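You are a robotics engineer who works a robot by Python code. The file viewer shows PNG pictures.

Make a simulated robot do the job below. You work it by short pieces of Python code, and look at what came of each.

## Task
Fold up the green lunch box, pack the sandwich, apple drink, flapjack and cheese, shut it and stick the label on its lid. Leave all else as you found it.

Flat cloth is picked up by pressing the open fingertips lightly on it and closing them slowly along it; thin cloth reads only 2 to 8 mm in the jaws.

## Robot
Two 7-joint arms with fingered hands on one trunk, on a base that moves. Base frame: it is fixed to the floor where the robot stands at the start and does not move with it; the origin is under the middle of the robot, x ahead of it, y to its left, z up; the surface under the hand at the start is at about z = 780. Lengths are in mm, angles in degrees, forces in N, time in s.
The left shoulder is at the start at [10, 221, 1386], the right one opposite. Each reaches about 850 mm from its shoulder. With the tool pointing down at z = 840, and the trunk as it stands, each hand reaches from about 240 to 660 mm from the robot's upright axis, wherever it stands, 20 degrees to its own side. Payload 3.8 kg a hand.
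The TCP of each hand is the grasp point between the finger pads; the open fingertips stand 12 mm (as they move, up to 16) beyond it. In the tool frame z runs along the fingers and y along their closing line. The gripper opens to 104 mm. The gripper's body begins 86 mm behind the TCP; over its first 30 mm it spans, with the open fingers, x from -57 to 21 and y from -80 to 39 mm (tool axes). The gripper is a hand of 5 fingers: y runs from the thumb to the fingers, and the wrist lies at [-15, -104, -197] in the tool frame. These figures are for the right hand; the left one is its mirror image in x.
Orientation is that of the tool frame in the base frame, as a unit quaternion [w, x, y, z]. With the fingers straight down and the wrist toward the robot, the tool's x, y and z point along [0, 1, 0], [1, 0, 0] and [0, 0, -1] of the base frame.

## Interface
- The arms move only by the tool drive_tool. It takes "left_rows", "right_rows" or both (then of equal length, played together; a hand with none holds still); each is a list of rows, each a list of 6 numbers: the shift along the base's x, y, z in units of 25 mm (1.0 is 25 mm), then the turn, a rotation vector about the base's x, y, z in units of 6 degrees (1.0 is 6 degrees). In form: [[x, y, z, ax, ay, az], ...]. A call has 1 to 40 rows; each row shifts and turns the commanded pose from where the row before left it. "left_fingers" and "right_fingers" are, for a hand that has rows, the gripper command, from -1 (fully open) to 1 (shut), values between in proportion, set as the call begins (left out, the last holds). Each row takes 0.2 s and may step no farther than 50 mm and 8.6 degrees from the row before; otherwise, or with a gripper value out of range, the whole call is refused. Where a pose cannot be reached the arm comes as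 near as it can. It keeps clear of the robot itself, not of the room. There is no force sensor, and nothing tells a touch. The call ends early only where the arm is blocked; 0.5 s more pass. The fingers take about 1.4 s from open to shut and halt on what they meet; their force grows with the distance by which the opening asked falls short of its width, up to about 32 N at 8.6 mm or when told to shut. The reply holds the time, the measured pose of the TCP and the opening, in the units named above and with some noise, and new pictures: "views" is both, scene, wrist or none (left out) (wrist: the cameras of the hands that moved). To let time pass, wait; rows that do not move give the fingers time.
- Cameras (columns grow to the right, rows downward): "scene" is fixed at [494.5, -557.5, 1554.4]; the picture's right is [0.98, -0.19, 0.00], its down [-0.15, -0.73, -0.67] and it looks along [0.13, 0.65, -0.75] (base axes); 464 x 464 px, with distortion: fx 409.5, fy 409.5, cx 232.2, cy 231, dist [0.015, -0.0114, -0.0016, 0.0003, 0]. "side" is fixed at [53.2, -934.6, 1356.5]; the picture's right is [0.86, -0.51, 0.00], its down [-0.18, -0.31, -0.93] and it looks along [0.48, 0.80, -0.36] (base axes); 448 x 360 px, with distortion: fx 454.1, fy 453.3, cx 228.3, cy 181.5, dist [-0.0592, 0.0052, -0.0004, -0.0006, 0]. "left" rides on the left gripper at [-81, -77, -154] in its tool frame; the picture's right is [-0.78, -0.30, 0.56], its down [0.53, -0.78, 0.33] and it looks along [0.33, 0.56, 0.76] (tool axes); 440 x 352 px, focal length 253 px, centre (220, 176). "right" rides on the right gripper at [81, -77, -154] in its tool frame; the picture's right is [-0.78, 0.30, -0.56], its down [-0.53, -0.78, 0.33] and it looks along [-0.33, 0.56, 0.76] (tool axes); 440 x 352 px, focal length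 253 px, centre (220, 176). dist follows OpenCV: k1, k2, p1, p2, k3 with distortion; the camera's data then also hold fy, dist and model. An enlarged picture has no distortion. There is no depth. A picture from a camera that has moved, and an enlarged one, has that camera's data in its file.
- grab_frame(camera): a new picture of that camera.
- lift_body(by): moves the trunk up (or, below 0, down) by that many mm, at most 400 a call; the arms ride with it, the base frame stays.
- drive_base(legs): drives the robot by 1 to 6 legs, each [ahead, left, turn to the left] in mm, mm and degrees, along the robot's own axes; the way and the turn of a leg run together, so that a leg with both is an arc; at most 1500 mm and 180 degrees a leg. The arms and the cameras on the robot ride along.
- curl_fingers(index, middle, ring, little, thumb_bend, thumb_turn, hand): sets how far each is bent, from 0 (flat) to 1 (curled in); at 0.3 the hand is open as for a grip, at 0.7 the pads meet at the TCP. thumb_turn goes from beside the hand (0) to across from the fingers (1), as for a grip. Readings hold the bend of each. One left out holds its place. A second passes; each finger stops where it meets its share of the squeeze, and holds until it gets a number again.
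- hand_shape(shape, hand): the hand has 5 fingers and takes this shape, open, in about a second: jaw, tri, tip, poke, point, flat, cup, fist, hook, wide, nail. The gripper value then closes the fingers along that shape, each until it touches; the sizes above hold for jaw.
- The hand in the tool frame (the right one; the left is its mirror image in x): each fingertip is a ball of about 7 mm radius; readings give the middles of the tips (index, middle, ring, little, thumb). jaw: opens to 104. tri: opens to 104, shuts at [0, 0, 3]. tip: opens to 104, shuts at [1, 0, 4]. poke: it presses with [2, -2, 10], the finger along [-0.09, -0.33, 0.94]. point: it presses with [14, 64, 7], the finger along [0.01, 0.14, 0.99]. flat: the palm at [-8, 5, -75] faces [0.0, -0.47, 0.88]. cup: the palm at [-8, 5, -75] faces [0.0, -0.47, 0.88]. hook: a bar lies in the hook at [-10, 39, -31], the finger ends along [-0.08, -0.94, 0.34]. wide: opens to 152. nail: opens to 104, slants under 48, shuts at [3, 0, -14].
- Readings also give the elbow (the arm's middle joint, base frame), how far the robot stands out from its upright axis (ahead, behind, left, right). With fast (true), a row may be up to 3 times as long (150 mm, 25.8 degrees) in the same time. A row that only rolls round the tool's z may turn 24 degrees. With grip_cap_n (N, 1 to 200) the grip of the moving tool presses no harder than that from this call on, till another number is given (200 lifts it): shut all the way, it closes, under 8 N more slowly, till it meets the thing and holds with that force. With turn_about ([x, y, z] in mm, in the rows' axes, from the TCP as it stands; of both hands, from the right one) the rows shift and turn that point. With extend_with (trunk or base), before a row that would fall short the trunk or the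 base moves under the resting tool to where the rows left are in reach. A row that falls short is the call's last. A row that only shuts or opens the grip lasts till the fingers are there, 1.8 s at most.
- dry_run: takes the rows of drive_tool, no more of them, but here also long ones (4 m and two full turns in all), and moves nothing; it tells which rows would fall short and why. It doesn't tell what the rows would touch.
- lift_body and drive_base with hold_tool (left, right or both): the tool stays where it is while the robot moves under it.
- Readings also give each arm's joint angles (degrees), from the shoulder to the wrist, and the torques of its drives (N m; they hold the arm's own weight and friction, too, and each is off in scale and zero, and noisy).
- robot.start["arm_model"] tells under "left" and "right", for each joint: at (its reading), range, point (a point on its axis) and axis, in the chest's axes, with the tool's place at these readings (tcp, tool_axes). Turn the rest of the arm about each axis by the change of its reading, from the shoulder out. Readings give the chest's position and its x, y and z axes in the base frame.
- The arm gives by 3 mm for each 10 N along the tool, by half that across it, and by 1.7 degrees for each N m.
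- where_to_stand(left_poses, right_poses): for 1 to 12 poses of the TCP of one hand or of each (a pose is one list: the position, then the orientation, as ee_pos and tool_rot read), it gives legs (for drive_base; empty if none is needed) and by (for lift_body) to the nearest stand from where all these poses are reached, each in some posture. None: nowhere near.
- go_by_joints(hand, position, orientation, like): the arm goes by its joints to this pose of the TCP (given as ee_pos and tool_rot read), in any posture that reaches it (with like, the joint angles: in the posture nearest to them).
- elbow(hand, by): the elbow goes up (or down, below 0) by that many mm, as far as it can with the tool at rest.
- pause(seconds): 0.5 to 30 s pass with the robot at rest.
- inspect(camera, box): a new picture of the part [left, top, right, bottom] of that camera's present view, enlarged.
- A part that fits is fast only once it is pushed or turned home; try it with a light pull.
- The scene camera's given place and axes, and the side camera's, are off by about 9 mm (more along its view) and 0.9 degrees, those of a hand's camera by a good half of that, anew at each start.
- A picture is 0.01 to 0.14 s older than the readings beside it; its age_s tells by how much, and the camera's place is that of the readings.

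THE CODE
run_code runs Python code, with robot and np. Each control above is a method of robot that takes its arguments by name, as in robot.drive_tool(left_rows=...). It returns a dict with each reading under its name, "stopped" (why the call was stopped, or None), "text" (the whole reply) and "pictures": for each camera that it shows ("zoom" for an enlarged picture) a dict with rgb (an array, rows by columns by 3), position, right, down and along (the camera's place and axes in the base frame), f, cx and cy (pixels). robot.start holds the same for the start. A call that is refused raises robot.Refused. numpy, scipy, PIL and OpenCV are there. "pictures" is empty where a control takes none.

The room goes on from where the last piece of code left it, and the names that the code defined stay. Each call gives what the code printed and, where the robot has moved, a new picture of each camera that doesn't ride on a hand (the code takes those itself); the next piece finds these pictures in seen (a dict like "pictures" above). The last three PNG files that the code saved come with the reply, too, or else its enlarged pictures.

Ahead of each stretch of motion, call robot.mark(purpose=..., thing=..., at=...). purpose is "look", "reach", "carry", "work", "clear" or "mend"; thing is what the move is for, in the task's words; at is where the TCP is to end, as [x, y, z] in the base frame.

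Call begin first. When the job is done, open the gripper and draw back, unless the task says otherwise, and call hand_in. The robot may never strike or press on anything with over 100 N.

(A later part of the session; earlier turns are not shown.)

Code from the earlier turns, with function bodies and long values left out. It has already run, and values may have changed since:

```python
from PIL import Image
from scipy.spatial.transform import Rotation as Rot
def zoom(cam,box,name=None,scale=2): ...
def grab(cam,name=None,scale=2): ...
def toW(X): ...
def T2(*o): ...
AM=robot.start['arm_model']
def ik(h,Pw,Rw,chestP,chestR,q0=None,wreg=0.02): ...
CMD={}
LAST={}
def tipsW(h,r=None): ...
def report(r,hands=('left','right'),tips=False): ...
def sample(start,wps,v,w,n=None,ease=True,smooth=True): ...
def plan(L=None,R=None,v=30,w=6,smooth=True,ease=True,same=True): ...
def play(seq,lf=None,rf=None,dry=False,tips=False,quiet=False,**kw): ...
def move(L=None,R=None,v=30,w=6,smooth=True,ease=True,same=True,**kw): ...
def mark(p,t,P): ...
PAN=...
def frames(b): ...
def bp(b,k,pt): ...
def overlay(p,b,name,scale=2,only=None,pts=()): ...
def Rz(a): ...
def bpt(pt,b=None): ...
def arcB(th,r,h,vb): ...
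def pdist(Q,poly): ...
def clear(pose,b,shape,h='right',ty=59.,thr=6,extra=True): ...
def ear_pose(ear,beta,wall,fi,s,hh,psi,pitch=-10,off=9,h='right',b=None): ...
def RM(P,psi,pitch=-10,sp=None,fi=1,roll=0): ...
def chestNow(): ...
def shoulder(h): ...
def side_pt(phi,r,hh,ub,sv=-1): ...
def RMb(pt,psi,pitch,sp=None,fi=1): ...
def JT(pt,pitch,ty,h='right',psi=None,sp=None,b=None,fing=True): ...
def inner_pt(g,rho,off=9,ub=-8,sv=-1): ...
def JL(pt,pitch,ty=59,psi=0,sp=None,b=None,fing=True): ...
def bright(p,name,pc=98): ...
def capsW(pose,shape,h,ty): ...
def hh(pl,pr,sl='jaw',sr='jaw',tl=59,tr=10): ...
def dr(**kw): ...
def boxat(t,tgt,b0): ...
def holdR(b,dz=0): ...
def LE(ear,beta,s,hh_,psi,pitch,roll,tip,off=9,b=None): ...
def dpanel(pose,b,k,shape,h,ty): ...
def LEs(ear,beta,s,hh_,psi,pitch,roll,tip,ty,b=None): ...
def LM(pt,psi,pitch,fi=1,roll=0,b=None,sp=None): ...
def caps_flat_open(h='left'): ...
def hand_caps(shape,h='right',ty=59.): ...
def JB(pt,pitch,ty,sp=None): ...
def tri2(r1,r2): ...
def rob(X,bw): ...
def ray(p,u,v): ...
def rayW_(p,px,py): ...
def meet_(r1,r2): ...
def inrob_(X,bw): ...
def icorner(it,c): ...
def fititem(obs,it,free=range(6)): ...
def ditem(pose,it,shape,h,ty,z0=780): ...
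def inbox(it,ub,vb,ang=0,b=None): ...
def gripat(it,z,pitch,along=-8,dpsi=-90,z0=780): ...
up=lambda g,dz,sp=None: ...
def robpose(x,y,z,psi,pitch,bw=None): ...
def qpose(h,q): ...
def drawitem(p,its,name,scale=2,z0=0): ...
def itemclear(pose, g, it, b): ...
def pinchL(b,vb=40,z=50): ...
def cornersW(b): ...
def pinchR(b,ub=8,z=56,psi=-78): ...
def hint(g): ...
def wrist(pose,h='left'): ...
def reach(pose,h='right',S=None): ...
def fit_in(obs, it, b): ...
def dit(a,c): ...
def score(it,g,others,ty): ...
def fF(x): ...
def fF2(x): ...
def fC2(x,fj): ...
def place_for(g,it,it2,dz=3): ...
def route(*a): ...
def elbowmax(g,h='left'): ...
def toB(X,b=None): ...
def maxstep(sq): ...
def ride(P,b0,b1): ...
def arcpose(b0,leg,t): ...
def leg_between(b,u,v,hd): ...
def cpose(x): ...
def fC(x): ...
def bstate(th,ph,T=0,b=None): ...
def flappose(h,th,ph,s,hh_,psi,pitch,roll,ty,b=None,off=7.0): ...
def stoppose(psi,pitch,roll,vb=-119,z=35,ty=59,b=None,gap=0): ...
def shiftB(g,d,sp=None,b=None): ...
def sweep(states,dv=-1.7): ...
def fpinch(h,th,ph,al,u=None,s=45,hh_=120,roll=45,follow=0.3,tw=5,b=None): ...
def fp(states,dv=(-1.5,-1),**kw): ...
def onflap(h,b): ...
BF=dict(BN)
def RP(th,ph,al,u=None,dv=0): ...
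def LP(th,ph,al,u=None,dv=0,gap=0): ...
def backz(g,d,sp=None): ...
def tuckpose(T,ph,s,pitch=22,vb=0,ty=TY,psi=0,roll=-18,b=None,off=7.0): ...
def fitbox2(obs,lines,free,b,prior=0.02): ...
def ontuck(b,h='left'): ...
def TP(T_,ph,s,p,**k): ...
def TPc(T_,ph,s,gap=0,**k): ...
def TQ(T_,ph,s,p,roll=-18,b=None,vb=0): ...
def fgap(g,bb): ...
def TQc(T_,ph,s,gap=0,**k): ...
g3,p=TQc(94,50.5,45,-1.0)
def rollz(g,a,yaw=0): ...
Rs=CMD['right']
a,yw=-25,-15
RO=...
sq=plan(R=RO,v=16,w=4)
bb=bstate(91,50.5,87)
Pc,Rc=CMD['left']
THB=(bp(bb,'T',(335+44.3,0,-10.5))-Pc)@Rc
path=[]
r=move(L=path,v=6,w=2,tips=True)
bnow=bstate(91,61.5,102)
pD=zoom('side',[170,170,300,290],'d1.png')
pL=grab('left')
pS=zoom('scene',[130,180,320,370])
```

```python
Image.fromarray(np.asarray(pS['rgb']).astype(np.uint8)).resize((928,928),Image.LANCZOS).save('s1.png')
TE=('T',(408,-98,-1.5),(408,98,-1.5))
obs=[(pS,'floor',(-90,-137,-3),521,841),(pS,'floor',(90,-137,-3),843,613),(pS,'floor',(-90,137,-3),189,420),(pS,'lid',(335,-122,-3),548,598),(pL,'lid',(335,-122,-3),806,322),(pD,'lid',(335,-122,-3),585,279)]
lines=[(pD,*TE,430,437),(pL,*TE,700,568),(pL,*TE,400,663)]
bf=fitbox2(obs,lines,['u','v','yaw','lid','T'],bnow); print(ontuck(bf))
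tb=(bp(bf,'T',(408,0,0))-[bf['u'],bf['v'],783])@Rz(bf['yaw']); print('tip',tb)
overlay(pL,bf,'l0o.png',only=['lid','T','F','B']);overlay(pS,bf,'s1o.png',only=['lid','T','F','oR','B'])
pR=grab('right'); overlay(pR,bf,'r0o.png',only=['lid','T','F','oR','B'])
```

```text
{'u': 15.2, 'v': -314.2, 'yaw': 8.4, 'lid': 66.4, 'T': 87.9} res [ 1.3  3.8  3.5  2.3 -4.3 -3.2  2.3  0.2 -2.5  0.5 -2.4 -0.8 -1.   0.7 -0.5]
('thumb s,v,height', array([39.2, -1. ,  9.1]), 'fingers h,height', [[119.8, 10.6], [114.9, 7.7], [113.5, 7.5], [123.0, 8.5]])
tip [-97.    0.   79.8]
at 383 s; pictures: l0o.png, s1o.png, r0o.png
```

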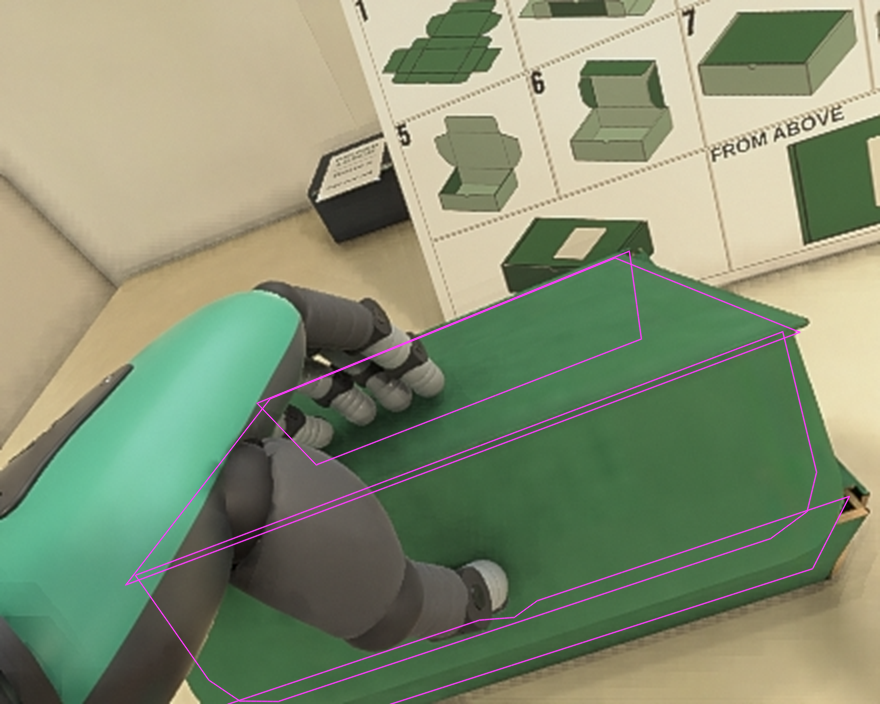

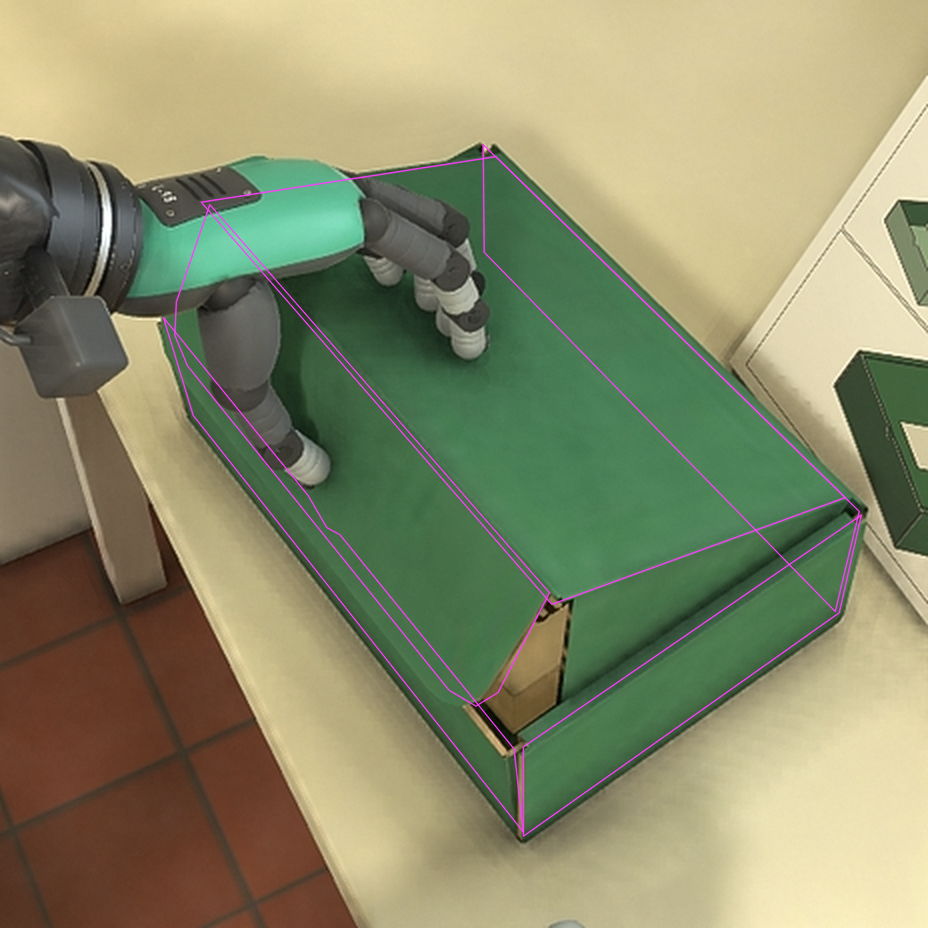

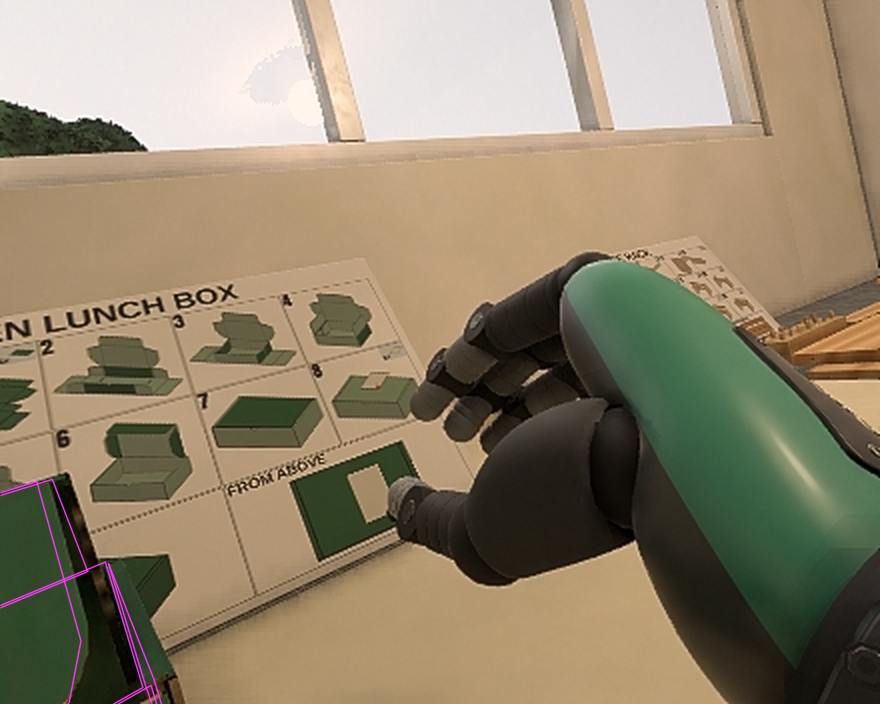

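```python
pz1=zoom('scene',[215,300,255,345],'z1.png')
pz2=zoom('side',[225,205,275,255],'z2.png')
pz3=zoom('right',[0,232,150,352],'z3.png')
```

```text
at 383 s; pictures: z1.png, z2.png, z3.png
```

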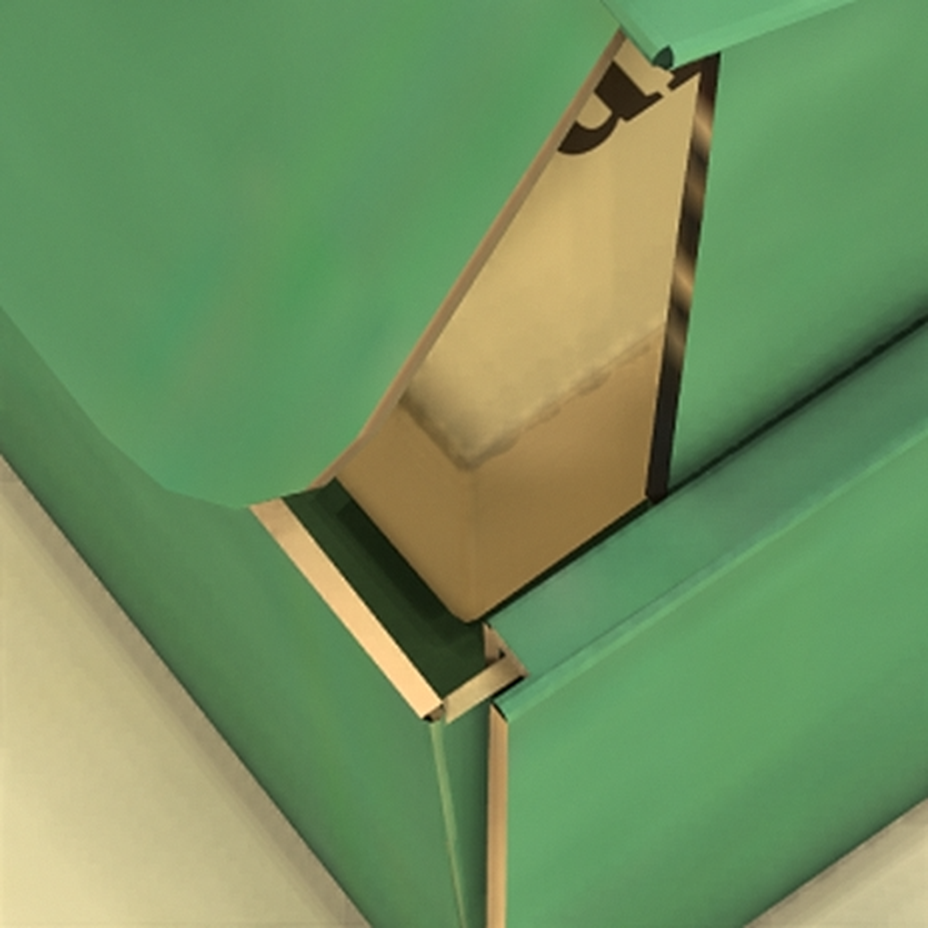

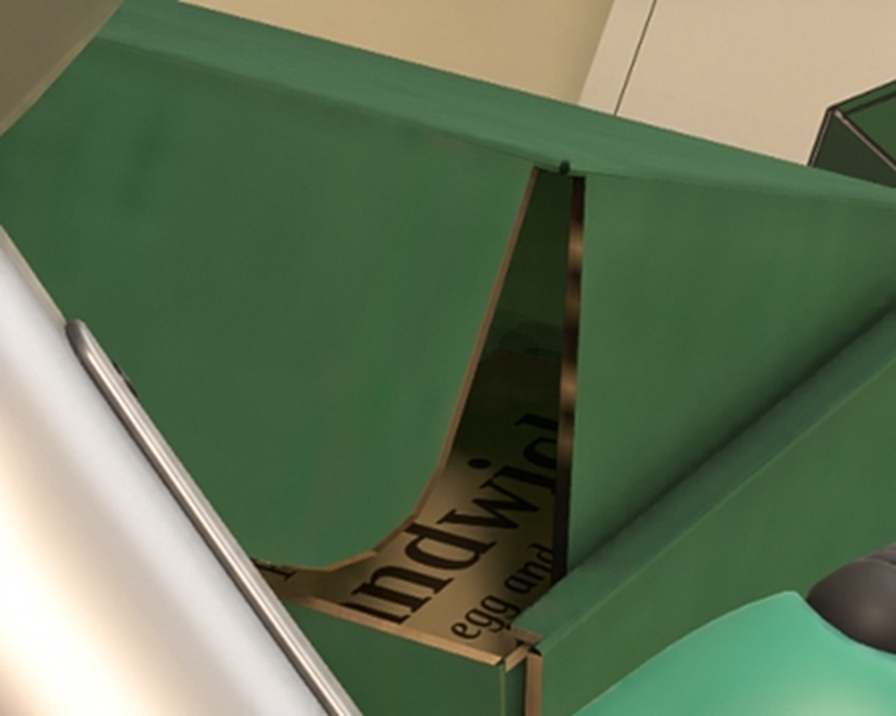

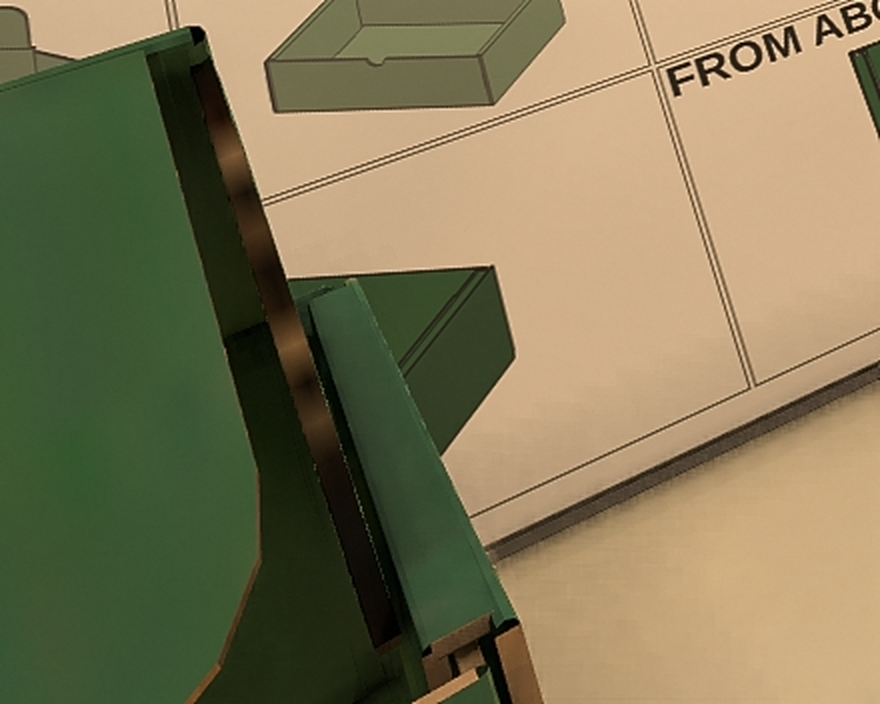

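```python
pts={'v0':[(pz1,362,432),(pz2,445,462),(pz3,260,470)],'v1':[(pz1,315,485),(pz2,418,512),(pz3,262,562)],'v2':[(pz1,250,505),(pz2,375,555),(pz3,221,665)],'v3':[(pz1,165,490),(pz2,305,570)],
'wallcorner':[(pz1,432,715),(pz2,500,662),(pz3,478,672)],'crease':[(pz1,618,30),(pz2,533,167),(pz3,148,52)],'side top front':[(pz1,505,712),(pz2,537,655),(pz3,515,622)]}
for k,v in pts.items():
    X=T2(*v); X=X[0] if isinstance(X,tuple) else X
    print(k,np.round(X,1),'B',np.round((X-[bf['u'],bf['v'],783])@Rz(bf['yaw']),1))
```

```text
v0 [ -58.5 -445.7  887.9] B [ -92.1 -119.4  104.9]
v1 [ -63.  -444.6  880.7] B [ -96.4 -117.6   97.7]
v2 [ -67.8 -440.5  874.4] B [-100.5 -112.8   91.4]
v3 [ -73.3 -431.9  871.6] B [-104.8 -103.5   88.6]
wallcorner [ -59.4 -458.6  858.6] B [ -94.9 -132.    75.6]
crease [ -31.7 -441.9  928.3] B [ -65.  -119.5  145.3]
side top front [ -54.  -462.   859.1] B [ -90.  -136.1   76.1]
at 383 s; pictures: none, as the robot has not moved
```

```python
BF=dict(BF,u=14.5,v=-314.5,yaw=8.4); BX=BF
def B2(X): Y=(np.array(X)-[BF['u'],BF['v'],783])@Rz(BF['yaw']); return Y
tw=tipsW('left'); Fc=B2(tw[1:3].mean(0)); Tc=B2(tw[4]); Hn=np.array([88,77.]); Cn=np.array([-64.,144.])
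print('finger',Fc,'thumb',Tc)
def rot2(p,c,a):  # a>0 closes (turns from +z toward -u)
    a=np.radians(a); d=p-c; return c+np.array([np.cos(a)*d[0]-np.sin(a)*d[1],np.sin(a)*d[0]+np.cos(a)*d[1]])
G0=CMD['left']; F0=Fc[[0,2]]; T0=Tc[[0,2]]
def pinchpose(dT,dph,extra=0):
    T1=rot2(rot2(T0,Cn,dT),Hn,dph); F1=rot2(F0,Hn,dph)
    d0=F0-T0; d1=F1-T1; da=np.degrees(np.arctan2(d1[1],d1[0])-np.arctan2(d0[1],d0[0])); dw=np.linalg.norm(d1)-np.linalg.norm(d0)
    ax=Rz(BF['yaw'])@np.array([0,-1.,0]); Q=Rot.from_rotvec(np.radians(da)*ax).as_matrix()
    m0=bpt(((F0+T0)[0]/2,(Fc+Tc)[1]/2,(F0+T0)[1]/2+0.5),BF); m1=bpt(((F1+T1)[0]/2,(Fc+Tc)[1]/2,(F1+T1)[1]/2+0.5),BF)
    tip=rot2(rot2(np.array([-105.5,87.]),Cn,dT),Hn,dph)
    return (m1+Q@(G0[0]-m0),Q@G0[1]),dw,da,tip
for dT,dph in [(0,0),(11,-2),(22,-2.5),(22,2),(22,5)]:
    g,dw,da,tip=pinchpose(dT,dph); print(dT,dph,g[0].round(1),round(dw,1),round(da,1),'tip',tip.round(1))
print(G0[0],LAST['left_width'])
```

```text
finger [-11.6  21.6 132. ] thumb [-92.2  -0.8 115.5]
0 0 [ -36.  -320.3  911.5] -0.0 0.0 tip [-105.5   87. ]
11 -2 [ -31.7 -319.7  913.9] -4.6 2.4 tip [-93.6  86.5]
22 -2.5 [ -28.3 -319.2  913.1] -10.0 6.1 tip [-81.  83.]
22 2 [ -32.  -319.7  902.7] -10.0 10.6 tip [-81.   69.7]
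22 5 [ -34.  -320.   895.6] -10.0 13.6 tip [-80.4  60.9]
[ -36.  -320.3  911.5] 64.8
at 383 s; pictures: none, as the robot has not moved
```

```python
g,dw,da,tip=pinchpose(12,-2.3)
mark('mend','tuck flap of the lunch box lid',g[0])
sq={'left':sample(CMD['left'],[g],3,1.5,n=2)}
r=play(sq,lf=-0.135,grip_cap_n=14,tips=True)
def look3():
    global pz1,pz2,pz3
    pz1=zoom('scene',[205,285,275,355],'z1.png'); pz2=zoom('side',[225,205,275,255],'z2.png'); pz3=zoom('right',[0,232,150,352],'z3.png')
look3(); tw=tipsW('left'); print(B2(tw[1:3].mean(0)),B2(tw[4]))
```

```text
left: P [ -31.4 -318.1  915.5] dev [-0.2  1.5  1.1] rot [ 0.1 -0.  -0.2] w 56.0 elbow [-303.   39. 1060.] q [ 55.  40. -81. 123.  -0. -75.  99.]
   tips [[0.1, -318.5, 923.4], [4.8, -300.6, 920.1], [4.0, -284.2, 920.3], [-9.6, -269.0, 922.8], [-64.6, -325.8, 901.6]] bend [0.51, 0.46, 0.45, 0.53, 0.48, 1.0]
[ -6.8  23.4 137.2] [-79.9   0.4 118.6]
at 384 s; pictures: scene, side, z1.png, z2.png, z3.png
```

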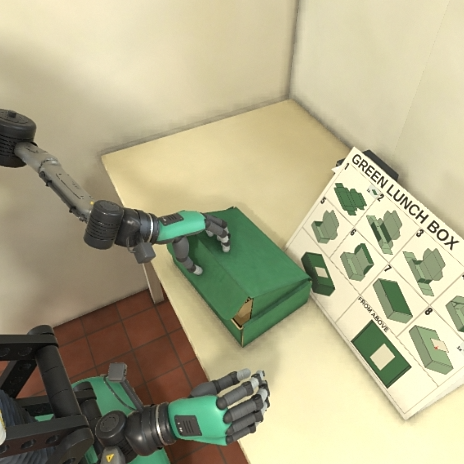

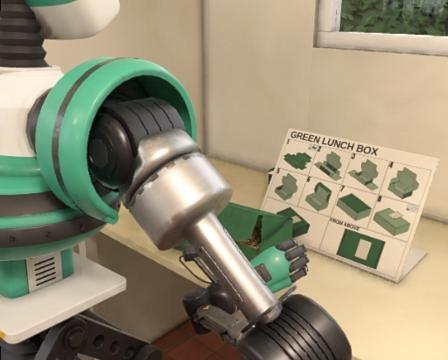

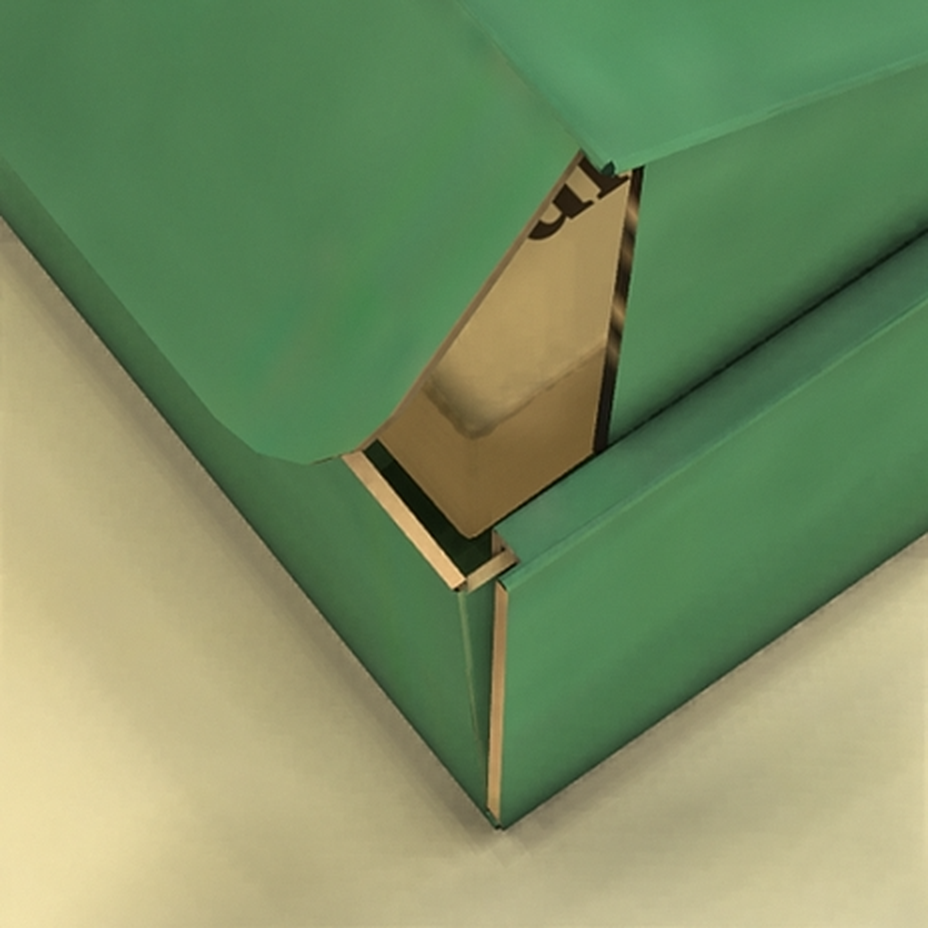

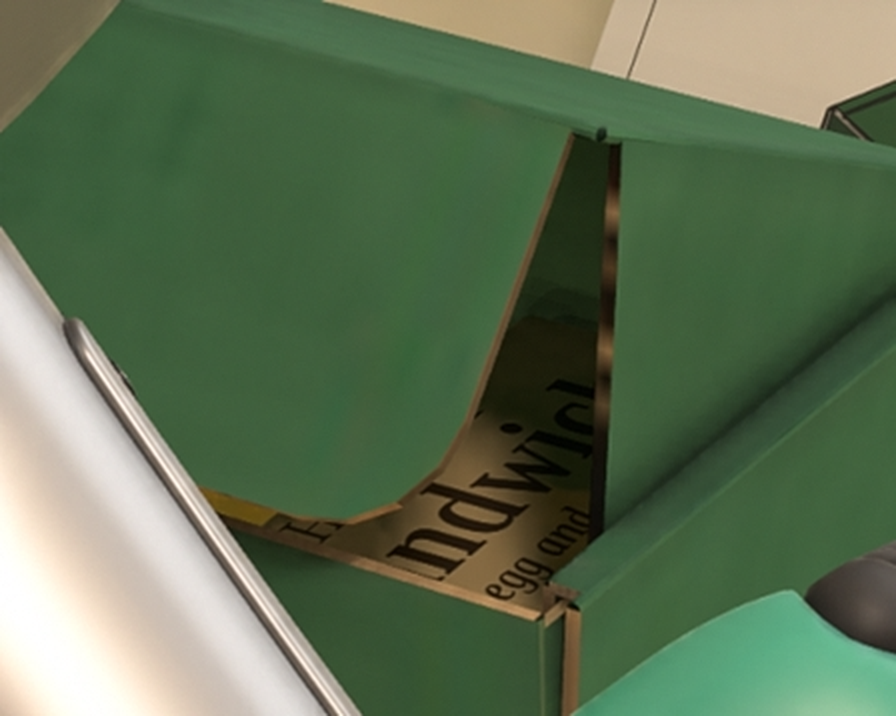

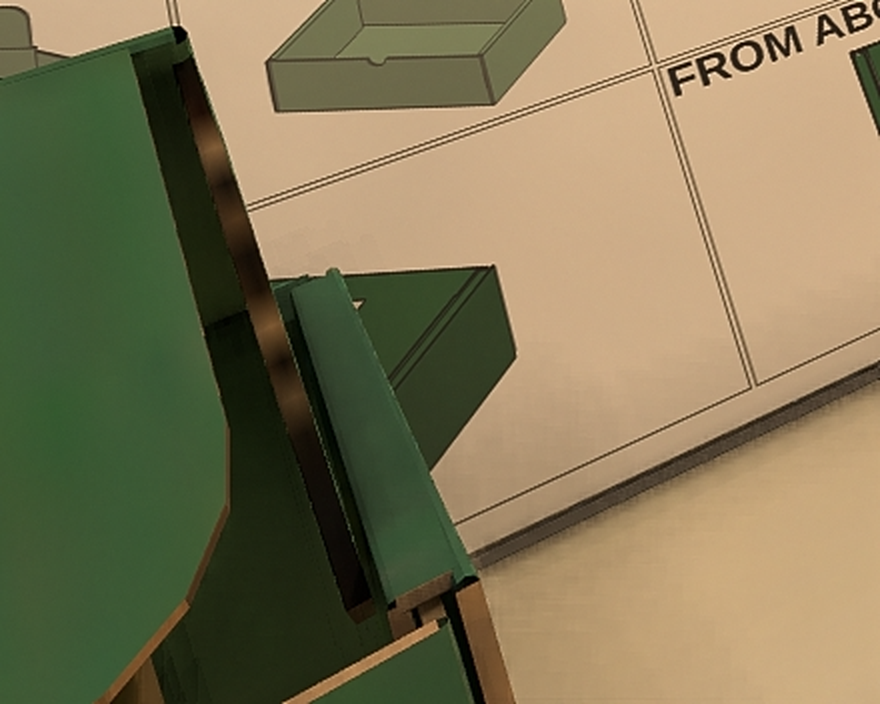

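```python
pts={'v0':[(pz1,392,412),(pz2,470,418),(pz3,228,428)],'v1':[(pz1,362,445),(pz2,442,468),(pz3,230,510)],'v2':[(pz2,400,505),(pz3,188,605)],
'wallcorner':[(pz1,458,587),(pz2,540,620),(pz3,440,625)],'crease':[(pz1,580,150),(pz2,572,133),(pz3,132,54)],'side top front':[(pz1,505,585),(pz2,575,607),(pz3,475,580)]}
PT={}
for k,v in pts.items():
    X,e=T2(*v); PT[k]=X; print(k,np.round(X,1),e,'B',np.round(B2(X),1))
pS=zoom('scene',[130,180,320,370],'s1.png')
pC=zoom('scene',[265,235,345,315],'z4.png')
```

```text
v0 [ -47.2 -441.8  889.8] [1.6 1.6 2.7] B [ -79.6 -117.   106.8]
v1 [ -51.8 -440.8  882.9] [1.4 1.3 2.6] B [ -84.  -115.2   99.9]
v2 [ -58.6 -438.1  877.8] [1.7 1.7] B [ -90.4 -111.6   94.8]
wallcorner [ -44.2 -454.5  858.3] [1.2 1.  1.9] B [ -78.6 -129.9   75.3]
crease [ -16.4 -437.5  927.5] [1.4 1.  2.3] B [ -48.6 -117.2  144.5]
side top front [ -38.8 -457.8  859.3] [1.2 1.3 2.5] B [ -73.7 -133.9   76.3]
at 384 s; pictures: s1.png, z4.png
```

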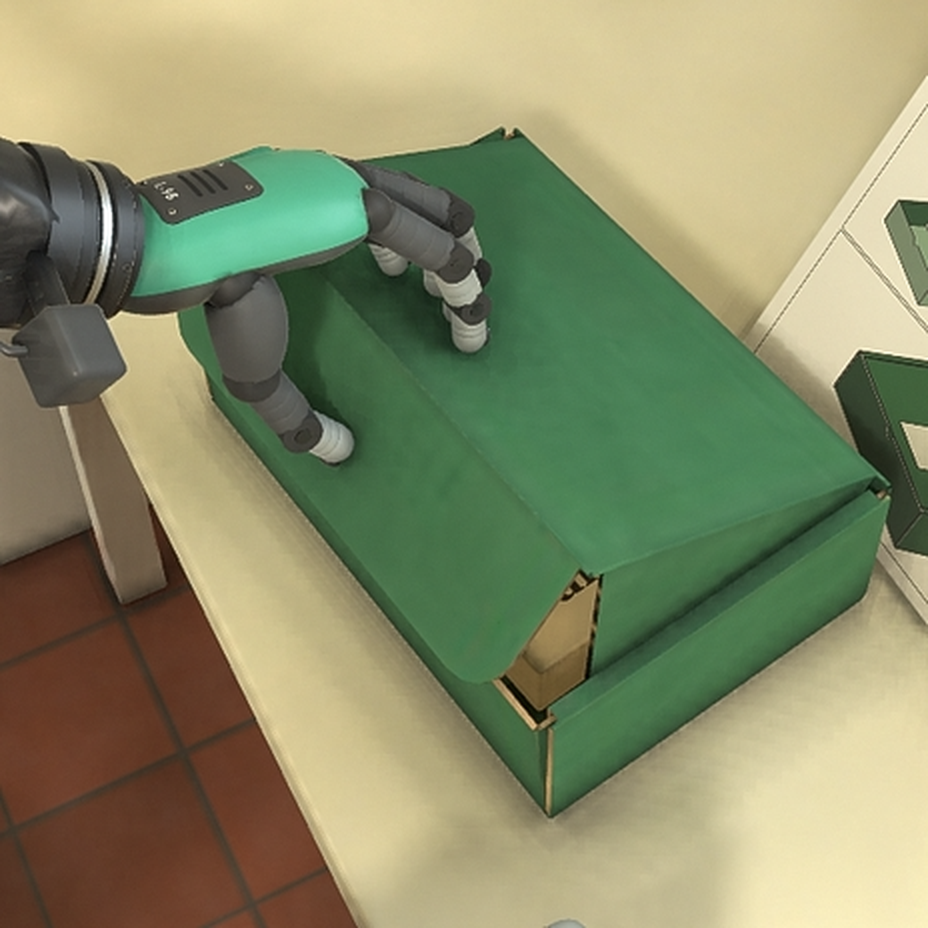

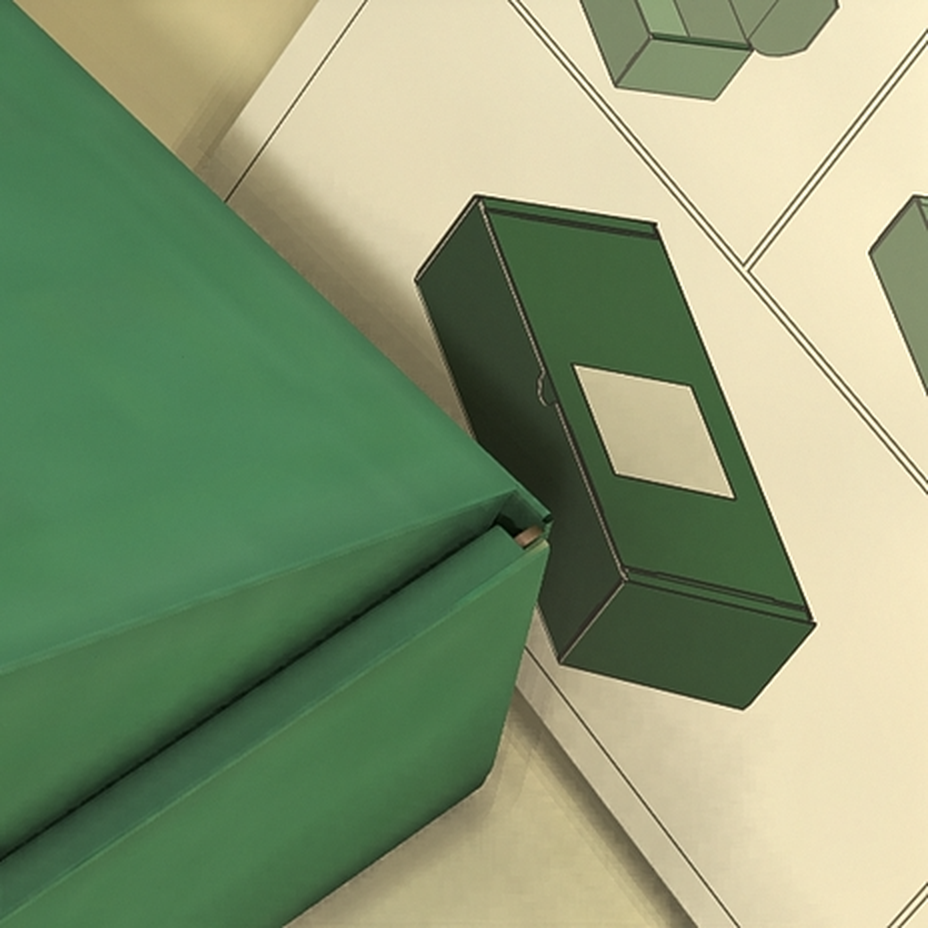

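```python
obs=[(pS,'floor',(-88,-136,-3),551,819),(pS,'floor',(88,-136,-3),866,592),(pS,'floor',(-90,134,-3),212,402),(pS,'lid',(335,-122,-3),592,574),(pS,'B',(166,-131,-3),890,485),(pS,'B',(166,131,-3),517,129),
     (pz2,'lid',(335,-122,-3),601,130),(pz3,'lid',(335,-122,-3),180,30),(pz3,'oR',(-87,-211,-3),478,580),(pz2,'oR',(-87,-211,-3),578,607),(pz3,'oR',(87,-211,-3),338,270)]
lines=[(pz2,*TE,210,492),(pz2,*TE,300,518),(pz1,*TE,10,170),(pz1,*TE,200,400)]
bf=fitbox2(obs,lines,['u','v','yaw','lid','T'],bstate(89,66,80,b=dict(BF,u=30,v=-311))); print(ontuck(bf))
overlay(pS,bf,'s1o.png',only=['lid','T','F','oR','B'])
def onz(p,u,v,z):
    d=p['along']+p['right']*(u/2-p['cx'])/p['f']+p['down']*(v/2-p['cy'])/p['f']; t=(z-p['position'][2])/d[2]; return toW(p['position']+t*d)
print('card foot',onz(pC,516,682,780),onz(pC,738,926,780),'box corner',onz(pC,487,783,780))
```

```text
{'u': 30.9, 'v': -311.5, 'yaw': 8.4, 'lid': 66.2, 'T': 75.3} res [ 2.5  1.6  2.6  3.4 -0.2 -0.6 -0.9 -0.   0.9  1.3 -1.2 -0.8 -0.4 -0.7 -4.2 -2.6 -2.3 -1.8  2.2  0.8 -2.1 -0.3 -1.5 -1.8 -0.2 -0.5]
('thumb s,v,height', array([41.1, -0.2,  4.8]), 'fingers h,height', [[135.2, 7.0], [127.2, 7.1], [125.8, 7.8], [137.1, 5.5]])
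card foot [ 152.8 -415.3  780. ] [ 158.2 -477.5  780. ] box corner [ 135.2 -430.9  780. ]
at 384 s; pictures: s1o.png
```

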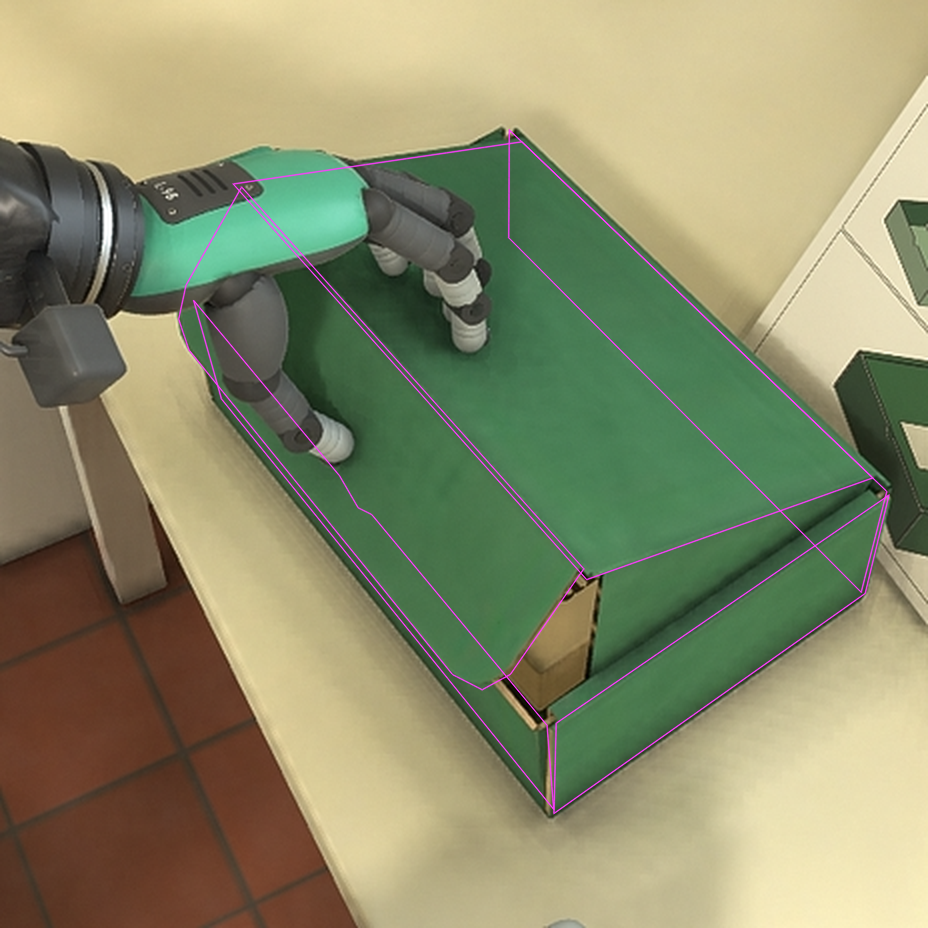

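```python
BF=dict(BF,u=30.0,v=-311.8,yaw=8.4); BX=BF; bnow=bstate(89,65.7,75.5)
def dcard(g,h='right',ty=59,shape='jaw'):
    best=(999,)
    for n,X,r in capsW(g,shape,h,ty):
        sc=(X[:,0]-154)*-0.874+(X[:,2]-780)*0.486; al=(X[:,0]-154)*0.486+(X[:,2]-780)*0.874
        d=np.sqrt(sc**2+np.maximum(X[:,1]+290,0)**2+np.maximum(al-305,0)**2).min()-r
        if d<best[0]: best=(round(float(d),1),n)
    return best
def dbox(g,bb,h='right',ty=59,shape='jaw',skip=()):
    Fm=frames(bb); best=(999,)
    for n,X,r in capsW(g,shape,h,ty):
        for k,(Rk,tk_) in Fm.items():
            if (n,k) in skip or k in('floor','eFL','eBL','oL','sL','iL','dL'): continue
            d=pdist((X-tk_)@Rk,PAN[k][3]).min()-r
            if d<best[0]: best=(round(float(d),1),n,k)
    return best
cp,cr=chestNow(); qR=LAST['right_joint angles']; res=[]
for ty in (59,45):
 for psi in (10,20,30,40):
  for pitch in (-20,-5,10):
   for roll in (35,55,75):
    for z in (55,66):
        g=stoppose(psi,pitch,roll,vb=-117,z=z,ty=ty)
        dc=dcard(g,ty=ty); db=dbox(g,bnow,ty=ty,skip=[(a,b_) for a in 'imr' for b_ in ('B','eBR','lid','oR','sR','iR','dR')])
        db2=dbox(g,bnow,ty=ty)
        zt=min(X[:,2].min()-r for n,X,r in capsW(g,'jaw','right',ty))-780
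        if dc[0]>8 and db[0]>6 and db2[0]>-3 and zt>10:
            q,e,_=ik('right',g[0],g[1],cp,cr,q0=qR); res.append((dc[0],ty,psi,pitch,roll,z,dc[1],db,db2,round(zt),reach(g),np.round(q).tolist(),round(e,1)))
for x in sorted(res,reverse=True)[:25]: print(x)
```

```text
(10.4, 59, 20, 10, 35, 66, 'l', (7.1, 't', 'oR'), (0.4, 'i', 'B'), 41, 531, [53.0, 44.0, -67.0, 74.0, -71.0, 30.0, 168.0], np.float64(0.0))
at 384 s; pictures: none, as the robot has not moved
```

```python
res=[]
for ty in (59,):
 for psi in (15,25,35,45):
  for pitch in (-30,-15,0,15,25):
   for roll in (-10,5,20,35):
    for z,vb in ((66,-117),(66,-100),(58,-117)):
        g=stoppose(psi,pitch,roll,vb=vb,z=z,ty=ty)
        dc=dcard(g,ty=ty); db=dbox(g,bnow,ty=ty,skip=[(a,b_) for a in 'imr' for b_ in ('B','eBR','lid','oR','sR','iR','dR')])
        if dc[0]<8 or db[0]<5: continue
        db2=dbox(g,bnow,ty=ty)
        if db2[0]>-3:
            q,e,_=ik('right',g[0],g[1],cp,cr,q0=[40,40,-60,80,-40,-30,110]); res.append((dc[0],psi,pitch,roll,z,vb,dc[1],db,db2,reach(g),np.round(q).tolist(),round(e,1)))
for x in sorted(res,reverse=True)[:20]: print(x)
print(AM['right']['range'])
```

```text
(27.4, 15, -15, -10, 66, -117, 'r', (8.1, 't', 'dR'), (0.4, 'i', 'B'), 523, [66.0, 27.0, -69.0, 77.0, 45.0, -75.0, 26.0], np.float64(0.0))
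(27.1, 25, 25, -10, 66, -100, 'r', (6.1, 'palm', 'lid'), (-2.9, 'i', 'B'), 471, [40.0, 42.0, -61.0, 93.0, 10.0, -26.0, 37.0], np.float64(0.0))
(26.8, 25, 15, -10, 66, -100, 'r', (6.8, 't', 'dR'), (-0.9, 'i', 'B'), 468, [45.0, 40.0, -60.0, 94.0, 25.0, -40.0, 25.0], np.float64(0.0))
(26.1, 25, 0, -10, 66, -100, 'r', (5.4, 't', 'dR'), (0.4, 'i', 'B'), 486, [55.0, 35.0, -64.0, 89.0, 38.0, -58.0, 20.0], np.float64(0.0))
(25.1, 25, -15, -10, 66, -100, 'l', (10.3, 't', 'dR'), (0.4, 'i', 'B'), 526, [66.0, 26.0, -69.0, 76.0, 48.0, -72.0, 16.0], np.float64(0.0))
(25.0, 25, 25, -10, 66, -117, 'r', (6.2, 'cam', 'T'), (-2.9, 'i', 'B'), 472, [39.0, 44.0, -58.0, 93.0, 13.0, -24.0, 33.0], np.float64(0.0))
(24.6, 25, 15, -10, 66, -117, 'r', (15.0, 'cam', 'T'), (-0.9, 'i', 'B'), 468, [43.0, 42.0, -57.0, 94.0, 27.0, -39.0, 22.0], np.float64(0.0))
(24.3, 15, 15, 5, 66, -117, 'r', (6.0, 't', 'oR'), (0.3, 'i', 'B'), 469, [42.0, 42.0, -56.0, 93.0, 29.0, -38.0, 37.0], np.float64(0.0))
(23.9, 25, 0, -10, 66, -117, 'r', (21.4, 't', 'dR'), (0.4, 'i', 'B'), 485, [54.0, 37.0, -61.0, 89.0, 38.0, -57.0, 17.0], np.float64(0.0))
(23.5, 15, 0, 5, 66, -117, 'r', (9.6, 't', 'oR'), (0.4, 'i', 'B'), 491, [52.0, 38.0, -59.0, 87.0, 47.0, -54.0, 26.0], np.float64(0.0))
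(23.5, 15, -15, -10, 58, -117, 'r', (5.9, 't', 'dR'), (0.5, 'i', 'B'), 525, [65.0, 26.0, -69.0, 76.0, 45.0, -74.0, 26.0], np.float64(0.0))
(22.9, 25, -15, -10, 66, -117, 'l', (26.3, 't', 'dR'), (0.4, 'i', 'B'), 524, [65.0, 28.0, -67.0, 76.0, 49.0, -72.0, 14.0], np.float64(0.0))
(22.8, 35, 15, -10, 66, -100, 'r', (14.6, 'cam', 'T'), (-1.2, 'i', 'B'), 484, [45.0, 41.0, -57.0, 89.0, 44.0, -33.0, 0.0], np.float64(0.0))
(22.2, 35, 0, -10, 66, -100, 'r', (24.2, 't', 'dR'), (0.4, 'i', 'B'), 496, [55.0, 36.0, -61.0, 86.0, 47.0, -53.0, 3.0], np.float64(0.0))
(21.8, 25, 15, 5, 66, -100, 'r', (7.5, 't', 'oR'), (0.4, 'i', 'B'), 486, [44.0, 41.0, -56.0, 89.0, 47.0, -33.0, 15.0], np.float64(0.0))
(20.8, 15, -15, 5, 66, -100, 'l', (5.5, 't', 'dR'), (0.4, 'i', 'B'), 536, [65.0, 29.0, -66.0, 72.0, 60.0, -68.0, 21.0], np.float64(0.0))
(20.7, 25, 15, -10, 58, -117, 'r', (10.0, 'cam', 'T'), (-1.5, 'i', 'B'), 472, [43.0, 41.0, -58.0, 93.0, 26.0, -37.0, 22.0], np.float64(0.0))
(20.6, 35, 15, -10, 66, -117, 'r', (19.3, 'cam', 'lid'), (-1.2, 'i', 'B'), 485, [43.0, 42.0, -54.0, 89.0, 48.0, -33.0, -4.0], np.float64(0.0))
(20.4, 25, 0, 5, 66, -100, 'l', (11.6, 't', 'oR'), (0.4, 'i', 'B'), 506, [54.0, 36.0, -59.0, 82.0, 57.0, -52.0, 10.0], np.float64(0.0))
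(20.4, 15, 15, 5, 58, -117, 'r', (6.0, 't', 'oR'), (0.2, 'i', 'B'), 473, [42.0, 42.0, -57.0, 92.0, 29.0, -37.0, 38.0], np.float64(0.0))
[[-66.0, 170.0], [-23.0, 147.0], [-147.0, 147.0], [2.0, 144.0], [-164.0, 164.0], [-115.0, 115.0], [-172.0, 172.0]]
at 384 s; pictures: none, as the robot has not moved
```

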